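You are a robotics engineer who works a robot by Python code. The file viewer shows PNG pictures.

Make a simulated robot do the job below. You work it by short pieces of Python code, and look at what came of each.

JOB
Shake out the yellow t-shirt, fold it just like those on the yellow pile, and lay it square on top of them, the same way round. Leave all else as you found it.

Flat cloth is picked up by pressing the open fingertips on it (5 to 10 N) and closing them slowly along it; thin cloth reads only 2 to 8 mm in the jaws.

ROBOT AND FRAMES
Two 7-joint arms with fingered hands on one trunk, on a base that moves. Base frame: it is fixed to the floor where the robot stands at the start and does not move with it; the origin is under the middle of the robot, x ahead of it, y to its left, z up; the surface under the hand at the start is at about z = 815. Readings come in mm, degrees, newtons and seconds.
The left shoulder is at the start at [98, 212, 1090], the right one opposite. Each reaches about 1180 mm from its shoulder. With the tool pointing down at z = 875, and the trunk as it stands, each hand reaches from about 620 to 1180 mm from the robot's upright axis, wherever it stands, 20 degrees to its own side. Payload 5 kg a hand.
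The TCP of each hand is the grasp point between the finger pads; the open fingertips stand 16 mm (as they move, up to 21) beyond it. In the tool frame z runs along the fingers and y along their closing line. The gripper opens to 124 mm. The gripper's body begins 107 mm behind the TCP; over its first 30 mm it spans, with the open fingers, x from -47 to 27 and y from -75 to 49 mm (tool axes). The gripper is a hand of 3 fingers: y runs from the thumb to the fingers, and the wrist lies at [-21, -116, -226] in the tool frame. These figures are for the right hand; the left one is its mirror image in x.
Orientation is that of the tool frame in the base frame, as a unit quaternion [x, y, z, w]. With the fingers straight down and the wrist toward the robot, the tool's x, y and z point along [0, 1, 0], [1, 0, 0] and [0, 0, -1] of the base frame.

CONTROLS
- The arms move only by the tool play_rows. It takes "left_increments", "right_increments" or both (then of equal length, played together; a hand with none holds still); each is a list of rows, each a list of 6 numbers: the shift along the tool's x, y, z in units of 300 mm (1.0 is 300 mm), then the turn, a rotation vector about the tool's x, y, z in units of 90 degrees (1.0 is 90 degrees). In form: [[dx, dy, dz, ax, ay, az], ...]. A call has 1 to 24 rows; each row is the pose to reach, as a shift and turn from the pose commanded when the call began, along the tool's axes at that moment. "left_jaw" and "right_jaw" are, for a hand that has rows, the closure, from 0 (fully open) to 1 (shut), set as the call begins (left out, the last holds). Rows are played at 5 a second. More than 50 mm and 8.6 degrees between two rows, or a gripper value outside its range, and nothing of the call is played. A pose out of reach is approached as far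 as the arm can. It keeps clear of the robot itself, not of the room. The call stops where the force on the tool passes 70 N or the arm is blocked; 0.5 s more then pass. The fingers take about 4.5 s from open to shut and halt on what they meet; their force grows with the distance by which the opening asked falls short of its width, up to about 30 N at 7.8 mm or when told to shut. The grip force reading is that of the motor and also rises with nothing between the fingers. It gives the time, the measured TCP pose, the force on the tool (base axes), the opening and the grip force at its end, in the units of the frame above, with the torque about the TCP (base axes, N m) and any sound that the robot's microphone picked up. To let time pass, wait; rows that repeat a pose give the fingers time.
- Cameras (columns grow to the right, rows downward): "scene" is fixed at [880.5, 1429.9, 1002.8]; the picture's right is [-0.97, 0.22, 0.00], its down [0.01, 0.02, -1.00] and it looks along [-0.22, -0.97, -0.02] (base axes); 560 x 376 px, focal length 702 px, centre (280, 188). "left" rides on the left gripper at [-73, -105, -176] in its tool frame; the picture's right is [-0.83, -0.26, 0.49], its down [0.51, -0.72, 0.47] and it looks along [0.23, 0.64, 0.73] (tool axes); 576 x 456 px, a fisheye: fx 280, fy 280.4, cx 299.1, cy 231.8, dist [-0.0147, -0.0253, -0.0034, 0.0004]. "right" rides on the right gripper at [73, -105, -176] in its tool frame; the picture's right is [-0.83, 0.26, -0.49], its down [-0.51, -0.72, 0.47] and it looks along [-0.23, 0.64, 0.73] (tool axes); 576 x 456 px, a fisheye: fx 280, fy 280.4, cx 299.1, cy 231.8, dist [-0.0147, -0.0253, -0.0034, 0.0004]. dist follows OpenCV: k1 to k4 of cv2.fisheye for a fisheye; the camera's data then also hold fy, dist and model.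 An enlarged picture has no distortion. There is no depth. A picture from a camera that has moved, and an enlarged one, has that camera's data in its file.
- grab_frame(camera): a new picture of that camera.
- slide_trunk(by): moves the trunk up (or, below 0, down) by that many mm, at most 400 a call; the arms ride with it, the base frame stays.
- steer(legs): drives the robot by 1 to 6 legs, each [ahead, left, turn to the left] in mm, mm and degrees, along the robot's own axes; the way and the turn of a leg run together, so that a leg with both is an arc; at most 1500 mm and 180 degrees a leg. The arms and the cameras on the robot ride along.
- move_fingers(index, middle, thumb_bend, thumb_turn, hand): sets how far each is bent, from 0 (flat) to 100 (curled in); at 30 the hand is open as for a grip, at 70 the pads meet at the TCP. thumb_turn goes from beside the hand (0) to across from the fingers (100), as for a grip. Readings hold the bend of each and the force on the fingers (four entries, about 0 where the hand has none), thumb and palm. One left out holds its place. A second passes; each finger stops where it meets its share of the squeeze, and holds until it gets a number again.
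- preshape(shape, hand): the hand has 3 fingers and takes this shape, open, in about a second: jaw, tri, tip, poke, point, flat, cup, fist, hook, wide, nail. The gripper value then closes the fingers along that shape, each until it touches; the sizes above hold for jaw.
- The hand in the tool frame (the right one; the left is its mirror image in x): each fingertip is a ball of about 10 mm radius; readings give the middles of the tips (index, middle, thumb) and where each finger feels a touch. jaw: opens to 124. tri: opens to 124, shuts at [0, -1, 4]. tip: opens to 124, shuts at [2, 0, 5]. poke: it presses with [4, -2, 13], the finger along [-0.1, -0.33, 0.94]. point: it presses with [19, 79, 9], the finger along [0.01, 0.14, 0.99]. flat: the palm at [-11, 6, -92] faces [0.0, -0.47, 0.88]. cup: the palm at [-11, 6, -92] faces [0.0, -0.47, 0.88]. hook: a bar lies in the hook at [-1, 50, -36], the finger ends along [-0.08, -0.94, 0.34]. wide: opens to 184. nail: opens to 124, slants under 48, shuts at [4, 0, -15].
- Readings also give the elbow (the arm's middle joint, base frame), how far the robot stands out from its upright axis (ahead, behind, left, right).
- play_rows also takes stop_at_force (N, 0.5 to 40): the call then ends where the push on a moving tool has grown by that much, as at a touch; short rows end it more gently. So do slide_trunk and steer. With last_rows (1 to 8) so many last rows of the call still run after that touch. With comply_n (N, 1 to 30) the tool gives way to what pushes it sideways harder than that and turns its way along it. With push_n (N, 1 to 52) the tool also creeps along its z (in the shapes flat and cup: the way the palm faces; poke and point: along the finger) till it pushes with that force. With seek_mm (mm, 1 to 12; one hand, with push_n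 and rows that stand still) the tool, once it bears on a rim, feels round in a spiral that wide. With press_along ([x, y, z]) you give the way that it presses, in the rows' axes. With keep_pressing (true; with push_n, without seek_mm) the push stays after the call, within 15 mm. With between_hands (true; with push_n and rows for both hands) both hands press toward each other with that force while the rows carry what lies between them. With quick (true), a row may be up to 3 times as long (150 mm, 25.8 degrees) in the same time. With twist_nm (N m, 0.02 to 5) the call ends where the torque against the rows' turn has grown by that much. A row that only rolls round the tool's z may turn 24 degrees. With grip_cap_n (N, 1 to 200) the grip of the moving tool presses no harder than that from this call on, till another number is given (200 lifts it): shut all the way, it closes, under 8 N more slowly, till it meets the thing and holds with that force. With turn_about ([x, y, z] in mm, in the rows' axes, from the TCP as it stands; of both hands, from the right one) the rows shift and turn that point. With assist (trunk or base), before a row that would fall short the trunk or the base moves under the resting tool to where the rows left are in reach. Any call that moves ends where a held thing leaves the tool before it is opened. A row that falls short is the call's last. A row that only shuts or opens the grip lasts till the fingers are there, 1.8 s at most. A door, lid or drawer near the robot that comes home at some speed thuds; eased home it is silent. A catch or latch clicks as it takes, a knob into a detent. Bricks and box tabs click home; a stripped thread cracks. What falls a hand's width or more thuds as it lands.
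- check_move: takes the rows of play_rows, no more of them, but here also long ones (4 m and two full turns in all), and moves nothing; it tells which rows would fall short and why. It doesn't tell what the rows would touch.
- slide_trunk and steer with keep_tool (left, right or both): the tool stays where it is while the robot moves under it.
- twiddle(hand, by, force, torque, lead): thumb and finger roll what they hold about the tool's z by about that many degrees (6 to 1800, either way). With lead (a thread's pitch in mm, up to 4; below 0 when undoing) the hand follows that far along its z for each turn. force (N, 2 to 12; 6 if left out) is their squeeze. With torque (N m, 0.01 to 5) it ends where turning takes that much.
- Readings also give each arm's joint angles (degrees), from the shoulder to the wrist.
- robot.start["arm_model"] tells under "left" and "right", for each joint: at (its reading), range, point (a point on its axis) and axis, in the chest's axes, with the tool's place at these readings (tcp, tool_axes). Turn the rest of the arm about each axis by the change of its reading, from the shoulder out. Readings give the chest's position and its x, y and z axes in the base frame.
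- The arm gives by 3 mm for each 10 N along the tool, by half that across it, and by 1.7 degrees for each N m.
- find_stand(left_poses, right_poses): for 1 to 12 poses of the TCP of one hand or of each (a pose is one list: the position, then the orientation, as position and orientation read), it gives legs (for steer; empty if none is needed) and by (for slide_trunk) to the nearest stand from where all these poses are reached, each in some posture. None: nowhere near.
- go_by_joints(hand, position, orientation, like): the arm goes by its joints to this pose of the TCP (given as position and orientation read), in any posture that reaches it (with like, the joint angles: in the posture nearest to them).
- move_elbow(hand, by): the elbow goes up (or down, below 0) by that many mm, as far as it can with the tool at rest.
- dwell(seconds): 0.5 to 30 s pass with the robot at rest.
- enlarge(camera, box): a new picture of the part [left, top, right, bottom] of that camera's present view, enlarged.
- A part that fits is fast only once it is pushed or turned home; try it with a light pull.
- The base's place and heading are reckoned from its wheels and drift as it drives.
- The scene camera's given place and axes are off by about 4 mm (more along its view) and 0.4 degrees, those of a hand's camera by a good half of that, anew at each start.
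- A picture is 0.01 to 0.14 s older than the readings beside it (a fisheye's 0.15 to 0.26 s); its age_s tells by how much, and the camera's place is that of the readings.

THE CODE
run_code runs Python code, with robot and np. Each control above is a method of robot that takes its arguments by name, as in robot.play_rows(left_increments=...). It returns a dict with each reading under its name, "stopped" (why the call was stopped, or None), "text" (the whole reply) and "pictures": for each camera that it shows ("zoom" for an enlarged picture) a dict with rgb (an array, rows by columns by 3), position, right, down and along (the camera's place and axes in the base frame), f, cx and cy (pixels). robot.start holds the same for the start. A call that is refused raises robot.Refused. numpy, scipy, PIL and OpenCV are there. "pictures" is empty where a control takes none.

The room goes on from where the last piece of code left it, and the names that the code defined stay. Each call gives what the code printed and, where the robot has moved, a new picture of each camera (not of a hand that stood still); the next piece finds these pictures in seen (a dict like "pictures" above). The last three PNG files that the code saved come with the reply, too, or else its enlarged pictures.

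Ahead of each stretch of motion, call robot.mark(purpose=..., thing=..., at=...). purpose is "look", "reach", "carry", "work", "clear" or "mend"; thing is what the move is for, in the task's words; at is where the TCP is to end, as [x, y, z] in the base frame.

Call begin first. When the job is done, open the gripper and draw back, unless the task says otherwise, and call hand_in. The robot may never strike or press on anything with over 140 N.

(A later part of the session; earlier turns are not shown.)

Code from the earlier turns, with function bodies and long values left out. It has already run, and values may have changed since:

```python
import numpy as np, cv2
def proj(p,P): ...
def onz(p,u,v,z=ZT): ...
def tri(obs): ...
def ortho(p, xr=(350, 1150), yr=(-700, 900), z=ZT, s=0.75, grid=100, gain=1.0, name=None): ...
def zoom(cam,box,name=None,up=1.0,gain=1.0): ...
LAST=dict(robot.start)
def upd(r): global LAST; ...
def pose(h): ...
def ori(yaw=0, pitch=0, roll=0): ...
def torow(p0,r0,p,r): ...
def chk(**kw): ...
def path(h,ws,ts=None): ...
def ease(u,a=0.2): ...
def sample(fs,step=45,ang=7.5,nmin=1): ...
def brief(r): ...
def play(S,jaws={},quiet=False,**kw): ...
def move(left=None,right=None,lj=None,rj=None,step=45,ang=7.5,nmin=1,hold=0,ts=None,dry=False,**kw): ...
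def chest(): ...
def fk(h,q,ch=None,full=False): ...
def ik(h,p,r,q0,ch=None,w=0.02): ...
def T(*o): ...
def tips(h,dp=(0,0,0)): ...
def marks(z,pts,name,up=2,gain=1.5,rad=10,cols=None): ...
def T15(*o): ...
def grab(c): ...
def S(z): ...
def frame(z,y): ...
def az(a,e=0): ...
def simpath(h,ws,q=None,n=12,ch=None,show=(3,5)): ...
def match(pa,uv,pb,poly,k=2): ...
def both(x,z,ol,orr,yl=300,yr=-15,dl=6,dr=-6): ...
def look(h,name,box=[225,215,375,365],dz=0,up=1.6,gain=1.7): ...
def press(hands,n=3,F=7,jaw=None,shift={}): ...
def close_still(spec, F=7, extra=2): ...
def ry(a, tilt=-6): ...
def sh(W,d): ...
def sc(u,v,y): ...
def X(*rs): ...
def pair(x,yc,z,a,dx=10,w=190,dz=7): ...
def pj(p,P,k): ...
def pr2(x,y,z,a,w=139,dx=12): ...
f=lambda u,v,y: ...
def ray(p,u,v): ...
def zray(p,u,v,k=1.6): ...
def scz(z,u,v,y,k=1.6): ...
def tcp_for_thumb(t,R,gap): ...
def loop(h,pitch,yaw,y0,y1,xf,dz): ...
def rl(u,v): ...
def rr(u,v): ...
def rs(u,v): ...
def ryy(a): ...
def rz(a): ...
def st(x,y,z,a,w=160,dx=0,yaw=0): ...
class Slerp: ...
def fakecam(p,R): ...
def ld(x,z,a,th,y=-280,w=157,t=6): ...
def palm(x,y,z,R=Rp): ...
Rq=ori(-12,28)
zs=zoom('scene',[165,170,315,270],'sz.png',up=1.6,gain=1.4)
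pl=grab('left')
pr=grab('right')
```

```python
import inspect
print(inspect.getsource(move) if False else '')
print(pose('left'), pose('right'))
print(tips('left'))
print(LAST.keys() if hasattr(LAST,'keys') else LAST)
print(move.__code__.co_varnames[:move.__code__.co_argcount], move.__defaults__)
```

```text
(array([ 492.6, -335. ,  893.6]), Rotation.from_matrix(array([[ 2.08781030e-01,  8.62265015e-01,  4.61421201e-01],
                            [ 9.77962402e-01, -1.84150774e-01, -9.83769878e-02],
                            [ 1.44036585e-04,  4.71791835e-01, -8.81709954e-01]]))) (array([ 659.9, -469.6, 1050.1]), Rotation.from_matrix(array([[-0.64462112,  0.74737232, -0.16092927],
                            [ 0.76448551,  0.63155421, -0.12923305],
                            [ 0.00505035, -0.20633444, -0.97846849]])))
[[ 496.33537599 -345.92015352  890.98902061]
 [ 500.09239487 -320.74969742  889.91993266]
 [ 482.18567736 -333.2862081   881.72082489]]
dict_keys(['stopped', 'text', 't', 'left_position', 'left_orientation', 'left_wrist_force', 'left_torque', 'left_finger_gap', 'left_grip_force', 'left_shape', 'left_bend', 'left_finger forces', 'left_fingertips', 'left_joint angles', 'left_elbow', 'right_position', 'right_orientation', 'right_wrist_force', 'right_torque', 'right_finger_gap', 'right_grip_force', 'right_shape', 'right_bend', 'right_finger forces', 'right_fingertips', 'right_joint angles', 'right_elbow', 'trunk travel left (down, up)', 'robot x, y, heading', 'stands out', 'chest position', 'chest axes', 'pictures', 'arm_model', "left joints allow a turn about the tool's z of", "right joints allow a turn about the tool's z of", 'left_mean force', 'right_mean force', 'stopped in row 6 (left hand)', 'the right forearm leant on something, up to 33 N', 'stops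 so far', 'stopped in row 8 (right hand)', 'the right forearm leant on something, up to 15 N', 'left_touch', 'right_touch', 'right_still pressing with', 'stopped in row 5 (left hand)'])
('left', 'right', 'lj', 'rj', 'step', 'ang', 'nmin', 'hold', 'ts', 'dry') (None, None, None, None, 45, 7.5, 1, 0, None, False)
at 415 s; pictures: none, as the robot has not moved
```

```python
robot.mark(purpose="clear", thing="yellow t-shirt", at=[470,-325,950])
r=move(left=[(np.array([492.,-335,887.5]),Rq)], step=10, quiet=True); brief(r)
r=move(left=[(np.array([492.,-335,887.5]),Rq)], lj=0.68, hold=3, quiet=True); brief(r)
r=move(left=[(np.array([486.,-334,900]),Rq),(np.array([470.,-325,955]),Rq)], step=14, quiet=True); brief(r)
pr=grab('right')
ortho(pr,xr=(400,800),yr=(-480,-80),z=862,s=2,grid=50,name='or.png')
zoom('scene',[165,170,315,270],'sz.png',up=1.6,gain=1.4)
```

```text
t 416.2 stopped None
 left p[491.2, -334.7, 887.3] F[0.4, 0.0, 0.7] gap 0.0 grip 30.2 ff[0.0, 0.0, 0.1, 0.0, 0.0, 0.0] j[101, -2, -92, 107, 5, -98, 88] el[408, 158, 1008]
 right p[659.9, -469.5, 1050.2] F[-0.2, 0.2, -0.2] gap 58.0 grip 0.2 ff[0.0, 0.1, 0.0, 0.0, 0.1, 0.1] j[120, 63, -74, 81, 97, -82, -22] el[205, -622, 1183] 
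 [-122.1, 3.8, -0.2] [-55.0, 3.5, 1187.9] ["left joints allow a turn about the tool's z of: [100.0, -20.0]", 'stops so far: 1']
t 417.3 stopped None
 left p[492.6, -334.9, 887.6] F[-0.1, -0.1, 0.5] gap 40.5 grip 0.1 ff[0.0, 0.1, 0.0, 0.0, 0.0, 0.0] j[101, -3, -92, 107, 4, -99, 89] el[408, 155, 1007]
 right p[659.8, -469.6, 1050.3] F[-0.1, 0.2, -0.1] gap 58.0 grip 0.1 ff[0.0, 0.1, 0.0, 0.0, 0.1, 0.1] j[120, 63, -74, 81, 97, -82, -22] el[205, -622, 1183] 
 [-122.1, 3.8, -0.2] [-55.1, 3.4, 1187.9] ["left joints allow a turn about the tool's z of: [100.0, -30.0]", 'stops so far: 1']
t 419.1 stopped None
 left p[469.5, -325.2, 954.6] F[0.1, -0.2, 0.1] gap 40.5 grip 0.0 ff[0.0, 0.1, 0.0, 0.0, 0.0, 0.1] j[104, -3, -87, 112, 9, -105, 86] el[417, 153, 1035]
 right p[659.8, -469.6, 1050.2] F[-0.2, 0.4, -0.1] gap 58.0 grip 0.0 ff[0.0, 0.0, 0.0, 0.0, 0.0, 0.1] j[120, 63, -74, 81, 97, -82, -22] el[205, -622, 1182] 
 [-122.1, 3.8, -0.2] [-55.1, 3.4, 1187.9] ["left joints allow a turn about the tool's z of: [270.0, -70.0]", 'stops so far: 1']
at 419 s; pictures: scene, left, or.png, sz.png
```

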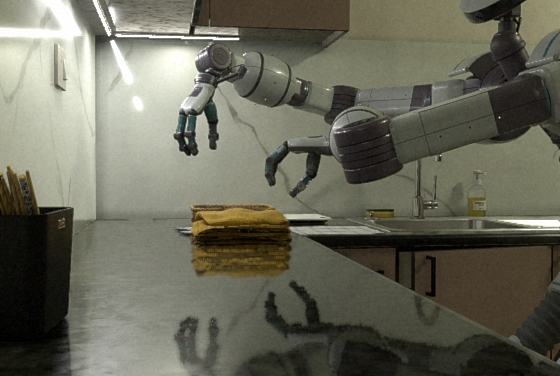

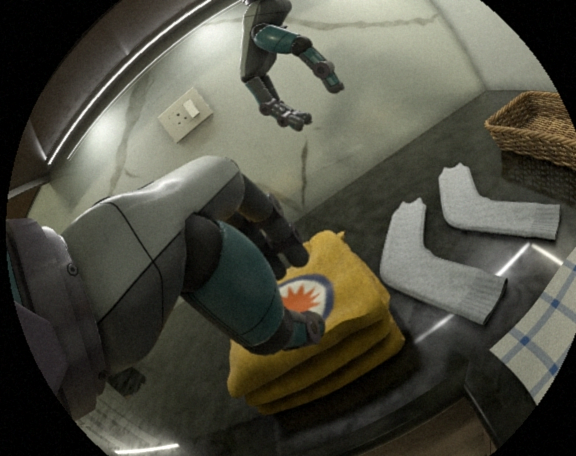

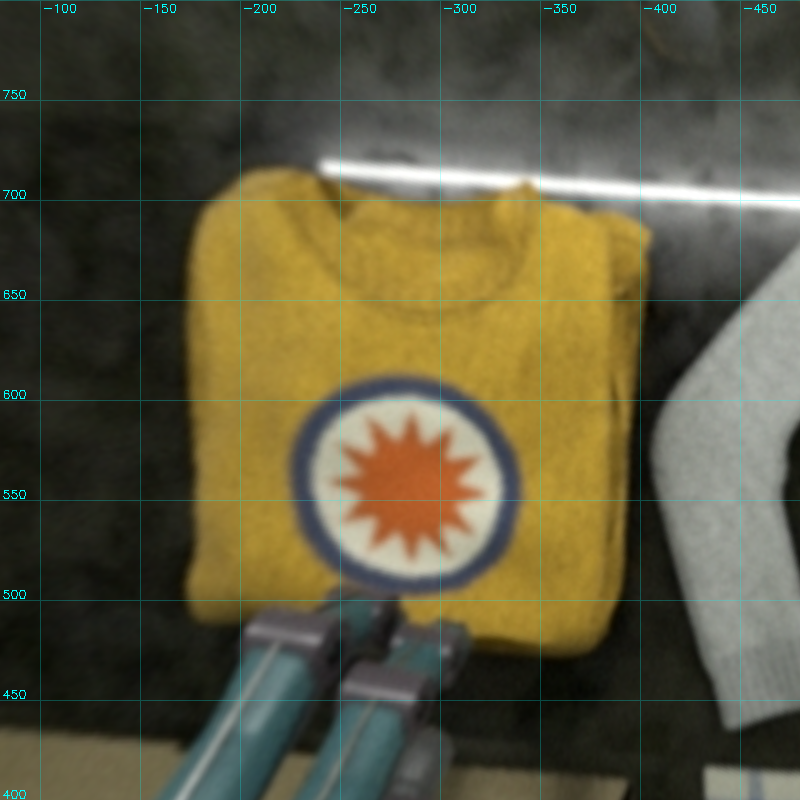

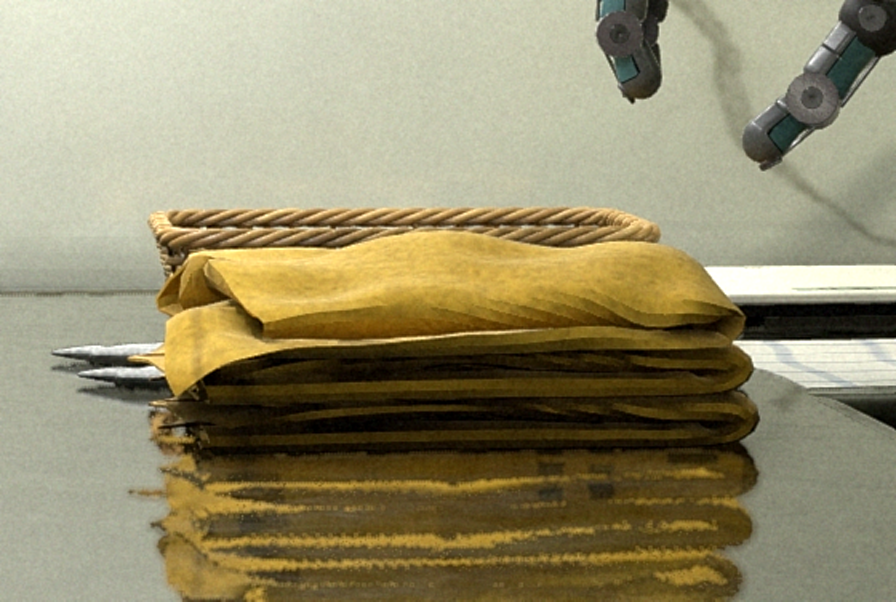

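```python
tgt=np.array([520.,-110,1020]); Rt=ori(-35,12)
robot.mark(purpose="clear", thing="yellow t-shirt", at=tgt.tolist())
try:
    print(move(left=[(np.array([480.,-270,990]),ori(-18,24)),(tgt,Rt)], lj=0.0, dry=True))
except Exception as e:
    print('ERR',e)
```

```text
7 rows: every row is in reach
left fingertips at the last pose, as now bent (base frame): [[541.0, -134.0, 1022.0], [555.0, -114.0, 1022.0], [496.0, -93.0, 1010.0]]
None
at 419 s; pictures: scene
```

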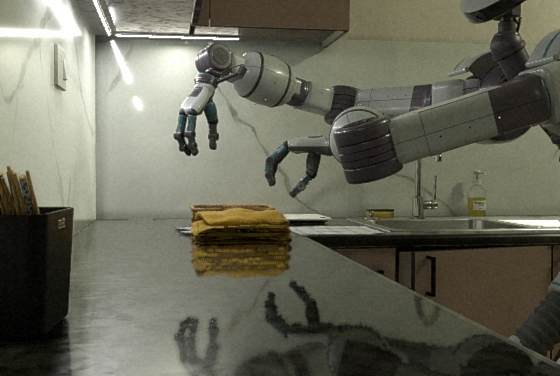

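```python
r=move(left=[(np.array([480.,-270,990]),ori(-18,24)),(tgt,Rt)], lj=0.0, quiet=True); brief(r)
pr=grab('right')
ortho(pr,xr=(400,800),yr=(-480,-80),z=872,s=2,grid=50,name='or.png')
zoom('scene',[165,170,315,270],'sz.png',up=1.6,gain=1.4)
from PIL import Image
Image.fromarray(pr['rgb']).resize((1152,912),Image.LANCZOS).save('pr.png')
```

```text
t 420.9 stopped None
 left p[520.8, -109.9, 1020.3] F[0.3, -0.2, 0.3] gap 115.2 grip 0.2 ff[0.0, 0.0, 0.0, 0.1, 0.0, 0.1] j[108, 30, -70, 125, 47, -79, 55] el[385, 423, 1086]
 right p[659.8, -470.0, 1050.1] F[-0.2, 0.6, 0.1] gap 58.0 grip 0.0 ff[0.1, 0.0, 0.1, 0.1, 0.0, 0.0] j[120, 63, -74, 81, 97, -82, -22] el[205, -622, 1182] 
 [-122.1, 3.8, -0.2] [-55.0, 3.1, 1187.7] ["left joints allow a turn about the tool's z of: [220.0, -110.0]", 'stops so far: 1']
at 422 s; pictures: scene, left, or.png, sz.png, pr.png
```

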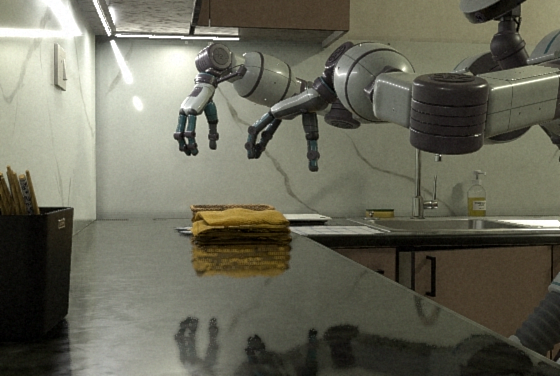

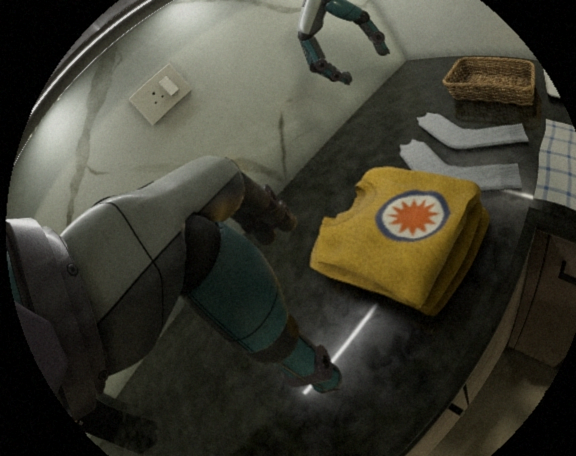

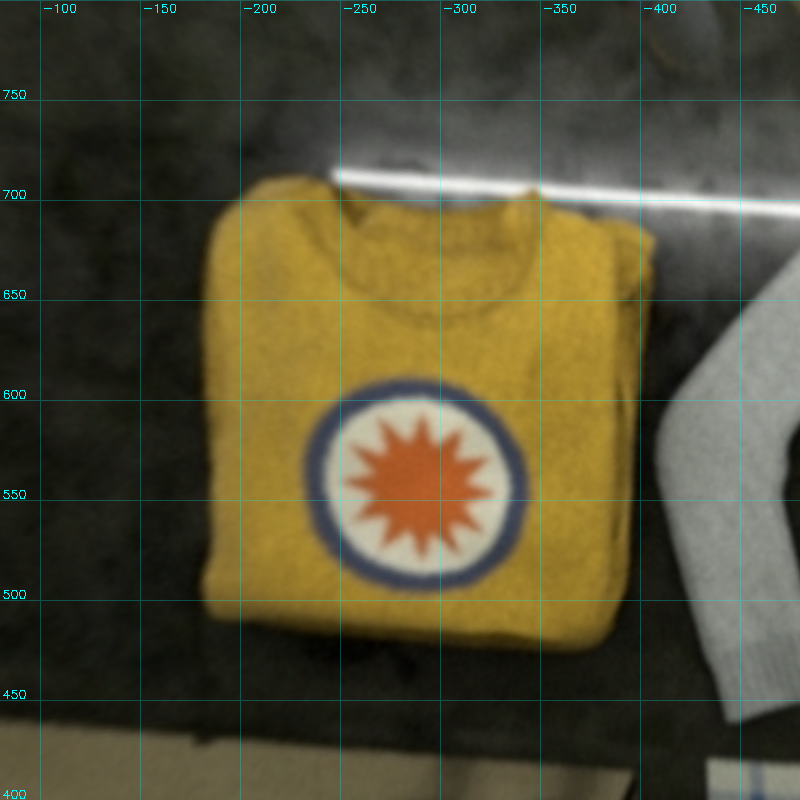

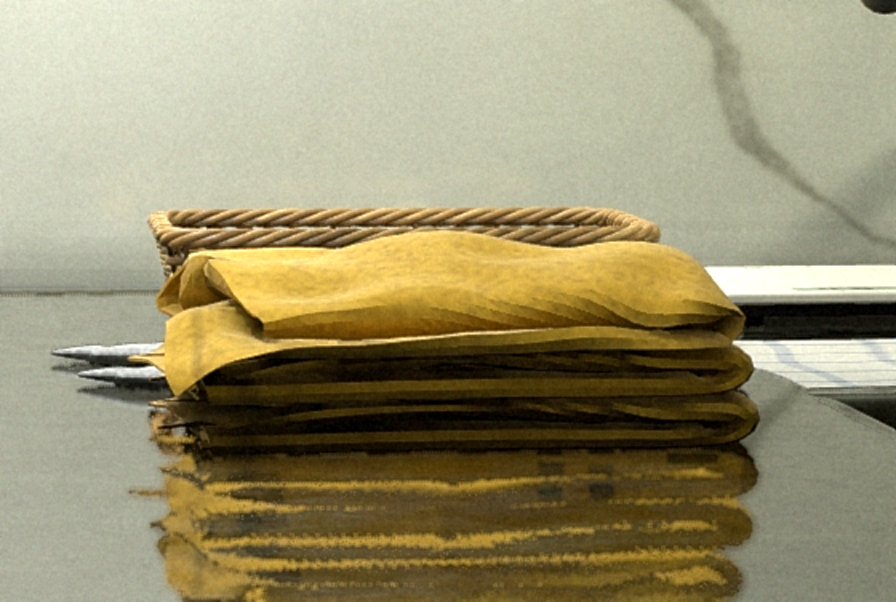

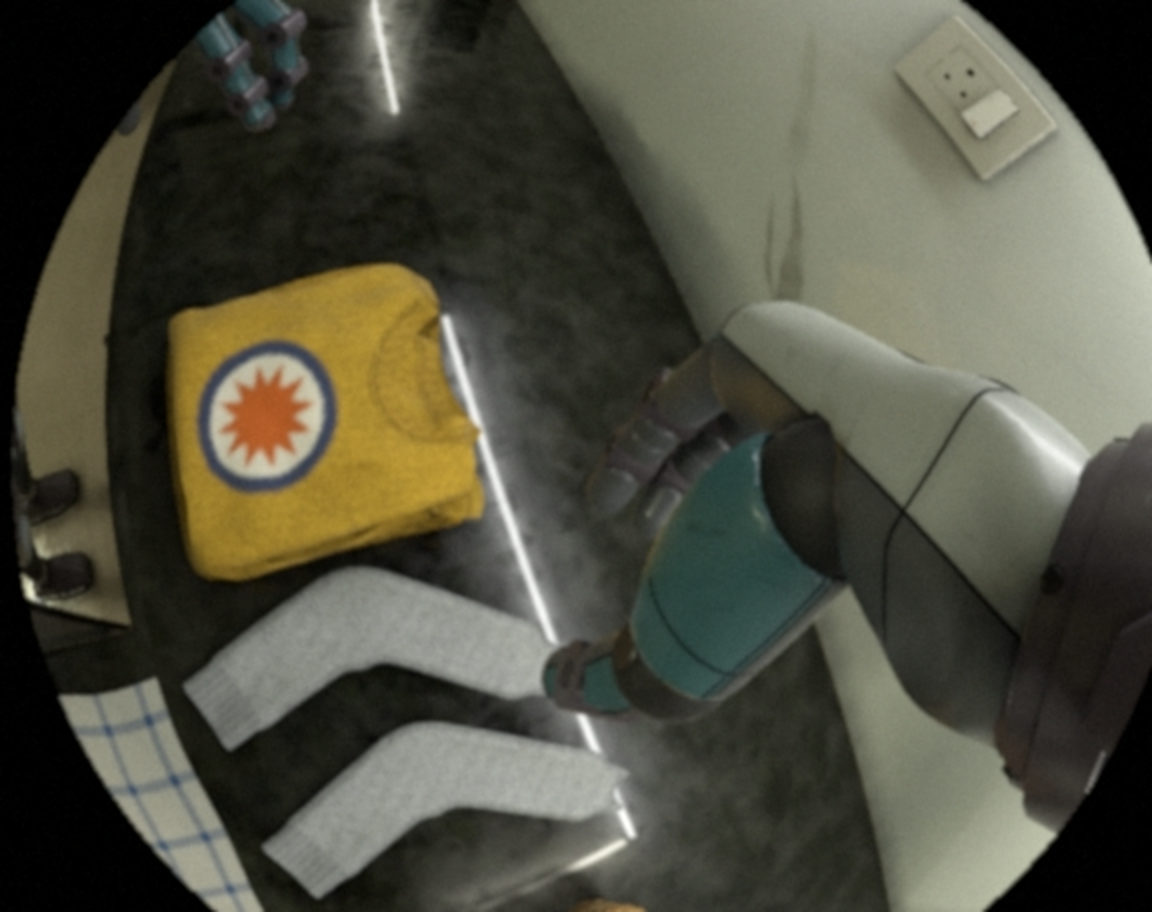

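```python
zoom('left',[290,130,510,330],'lz.png',up=1.4,gain=1.4)
pR,RR=pose('right')
print(move(right=[(np.array([615.,-490,1050]),RR)], rj=0.0, dry=True, step=12))
```

```text
6 rows: every row is in reach
right fingertips at the last pose, as now bent (base frame): [[639.0, -458.0, 1037.0], [654.0, -476.0, 1037.0], [584.0, -516.0, 1055.0]]
None
at 425 s; pictures: scene, lz.png
```

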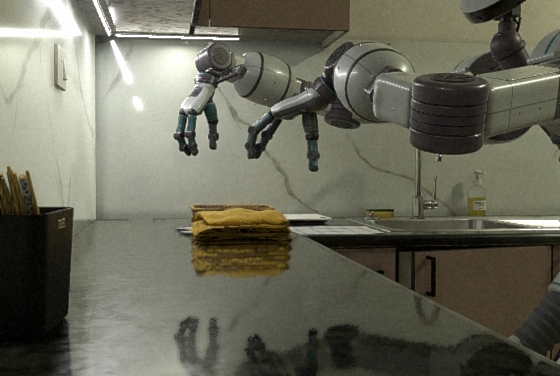

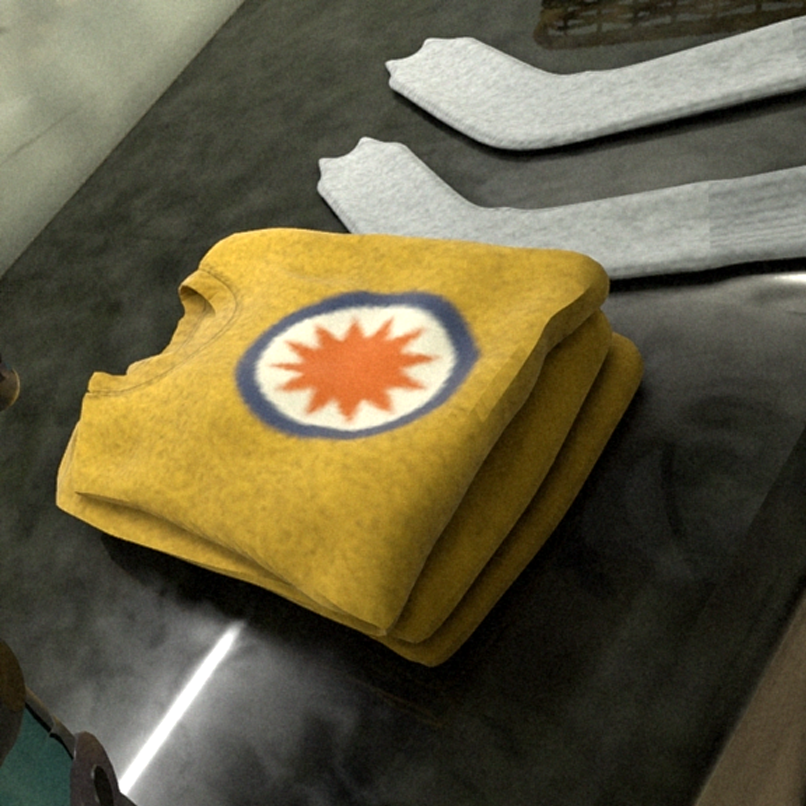

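```python
robot.mark(purpose="clear", thing="yellow pile", at=[615,-490,1050])
r=move(right=[(np.array([615.,-490,1050]),RR)], rj=0.0, step=12, quiet=True); brief(r)
print(r['text'][-600:])
```

```text
t 426.2 stopped None
 left p[520.6, -109.9, 1020.4] F[0.3, -0.2, 0.2] gap 115.2 grip 0.0 ff[0.1, 0.0, 0.1, 0.1, 0.0, 0.1] j[108, 30, -70, 125, 46, -79, 55] el[386, 423, 1086]
 right p[615.3, -489.2, 1050.9] F[-0.3, 0.5, -0.1] gap 118.5 grip 0.1 ff[0.0, 0.1, 0.0, 0.0, 0.0, 0.1] j[119, 69, -72, 87, 98, -82, -22] el[162, -644, 1179] 
 [-122.1, 3.8, -0.2] [-55.3, 3.3, 1187.7] ["right joints allow a turn about the tool's z of: [180.0, -100.0]", 'stops so far: 1']
bend: [30.0, 30.0, 34.0, 99.0]
right_finger forces: [0.0, 0.1, 0.0, 0.0, 0.0, 0.1]
right_fingertips: [[9.4, 72.1, 4.0], [-15.1, 71.8, 5.2], [-0.3, -72.0, 1.9]]
right_joint angles: [118.9, 69.2, -72.2, 87.4, 98.0, -82.1, -21.9]
right_elbow: [162.0, -643.9, 1179.1]
right joints allow a turn about the tool's z of: [180.0, -100.0]
trunk travel left (down, up): [-372.0, 192.0]
robot x, y, heading: [-122.1, 3.8, -0.2]
stands out: [840.0, 280.0, 510.0, 720.0]
chest position: [-55.3, 3.3, 1187.7]
chest axes: [[0.8534, -0.0034, -0.5213], [0.0041, 1.0, 0.0001], [0.5213, -0.0022, 0.8534]]
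stops so far: 1
at 426 s; pictures: scene, right
```

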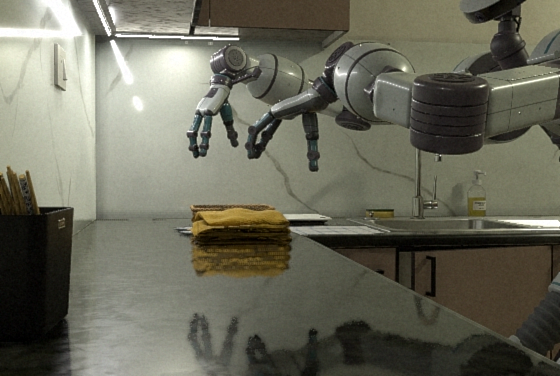

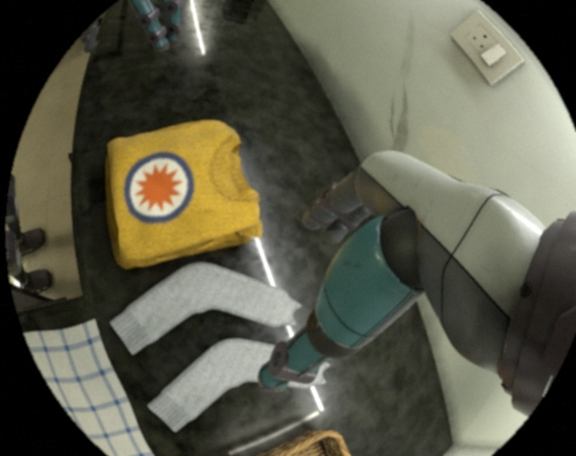

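Request:
hand_in()

```text
Handed in.
```

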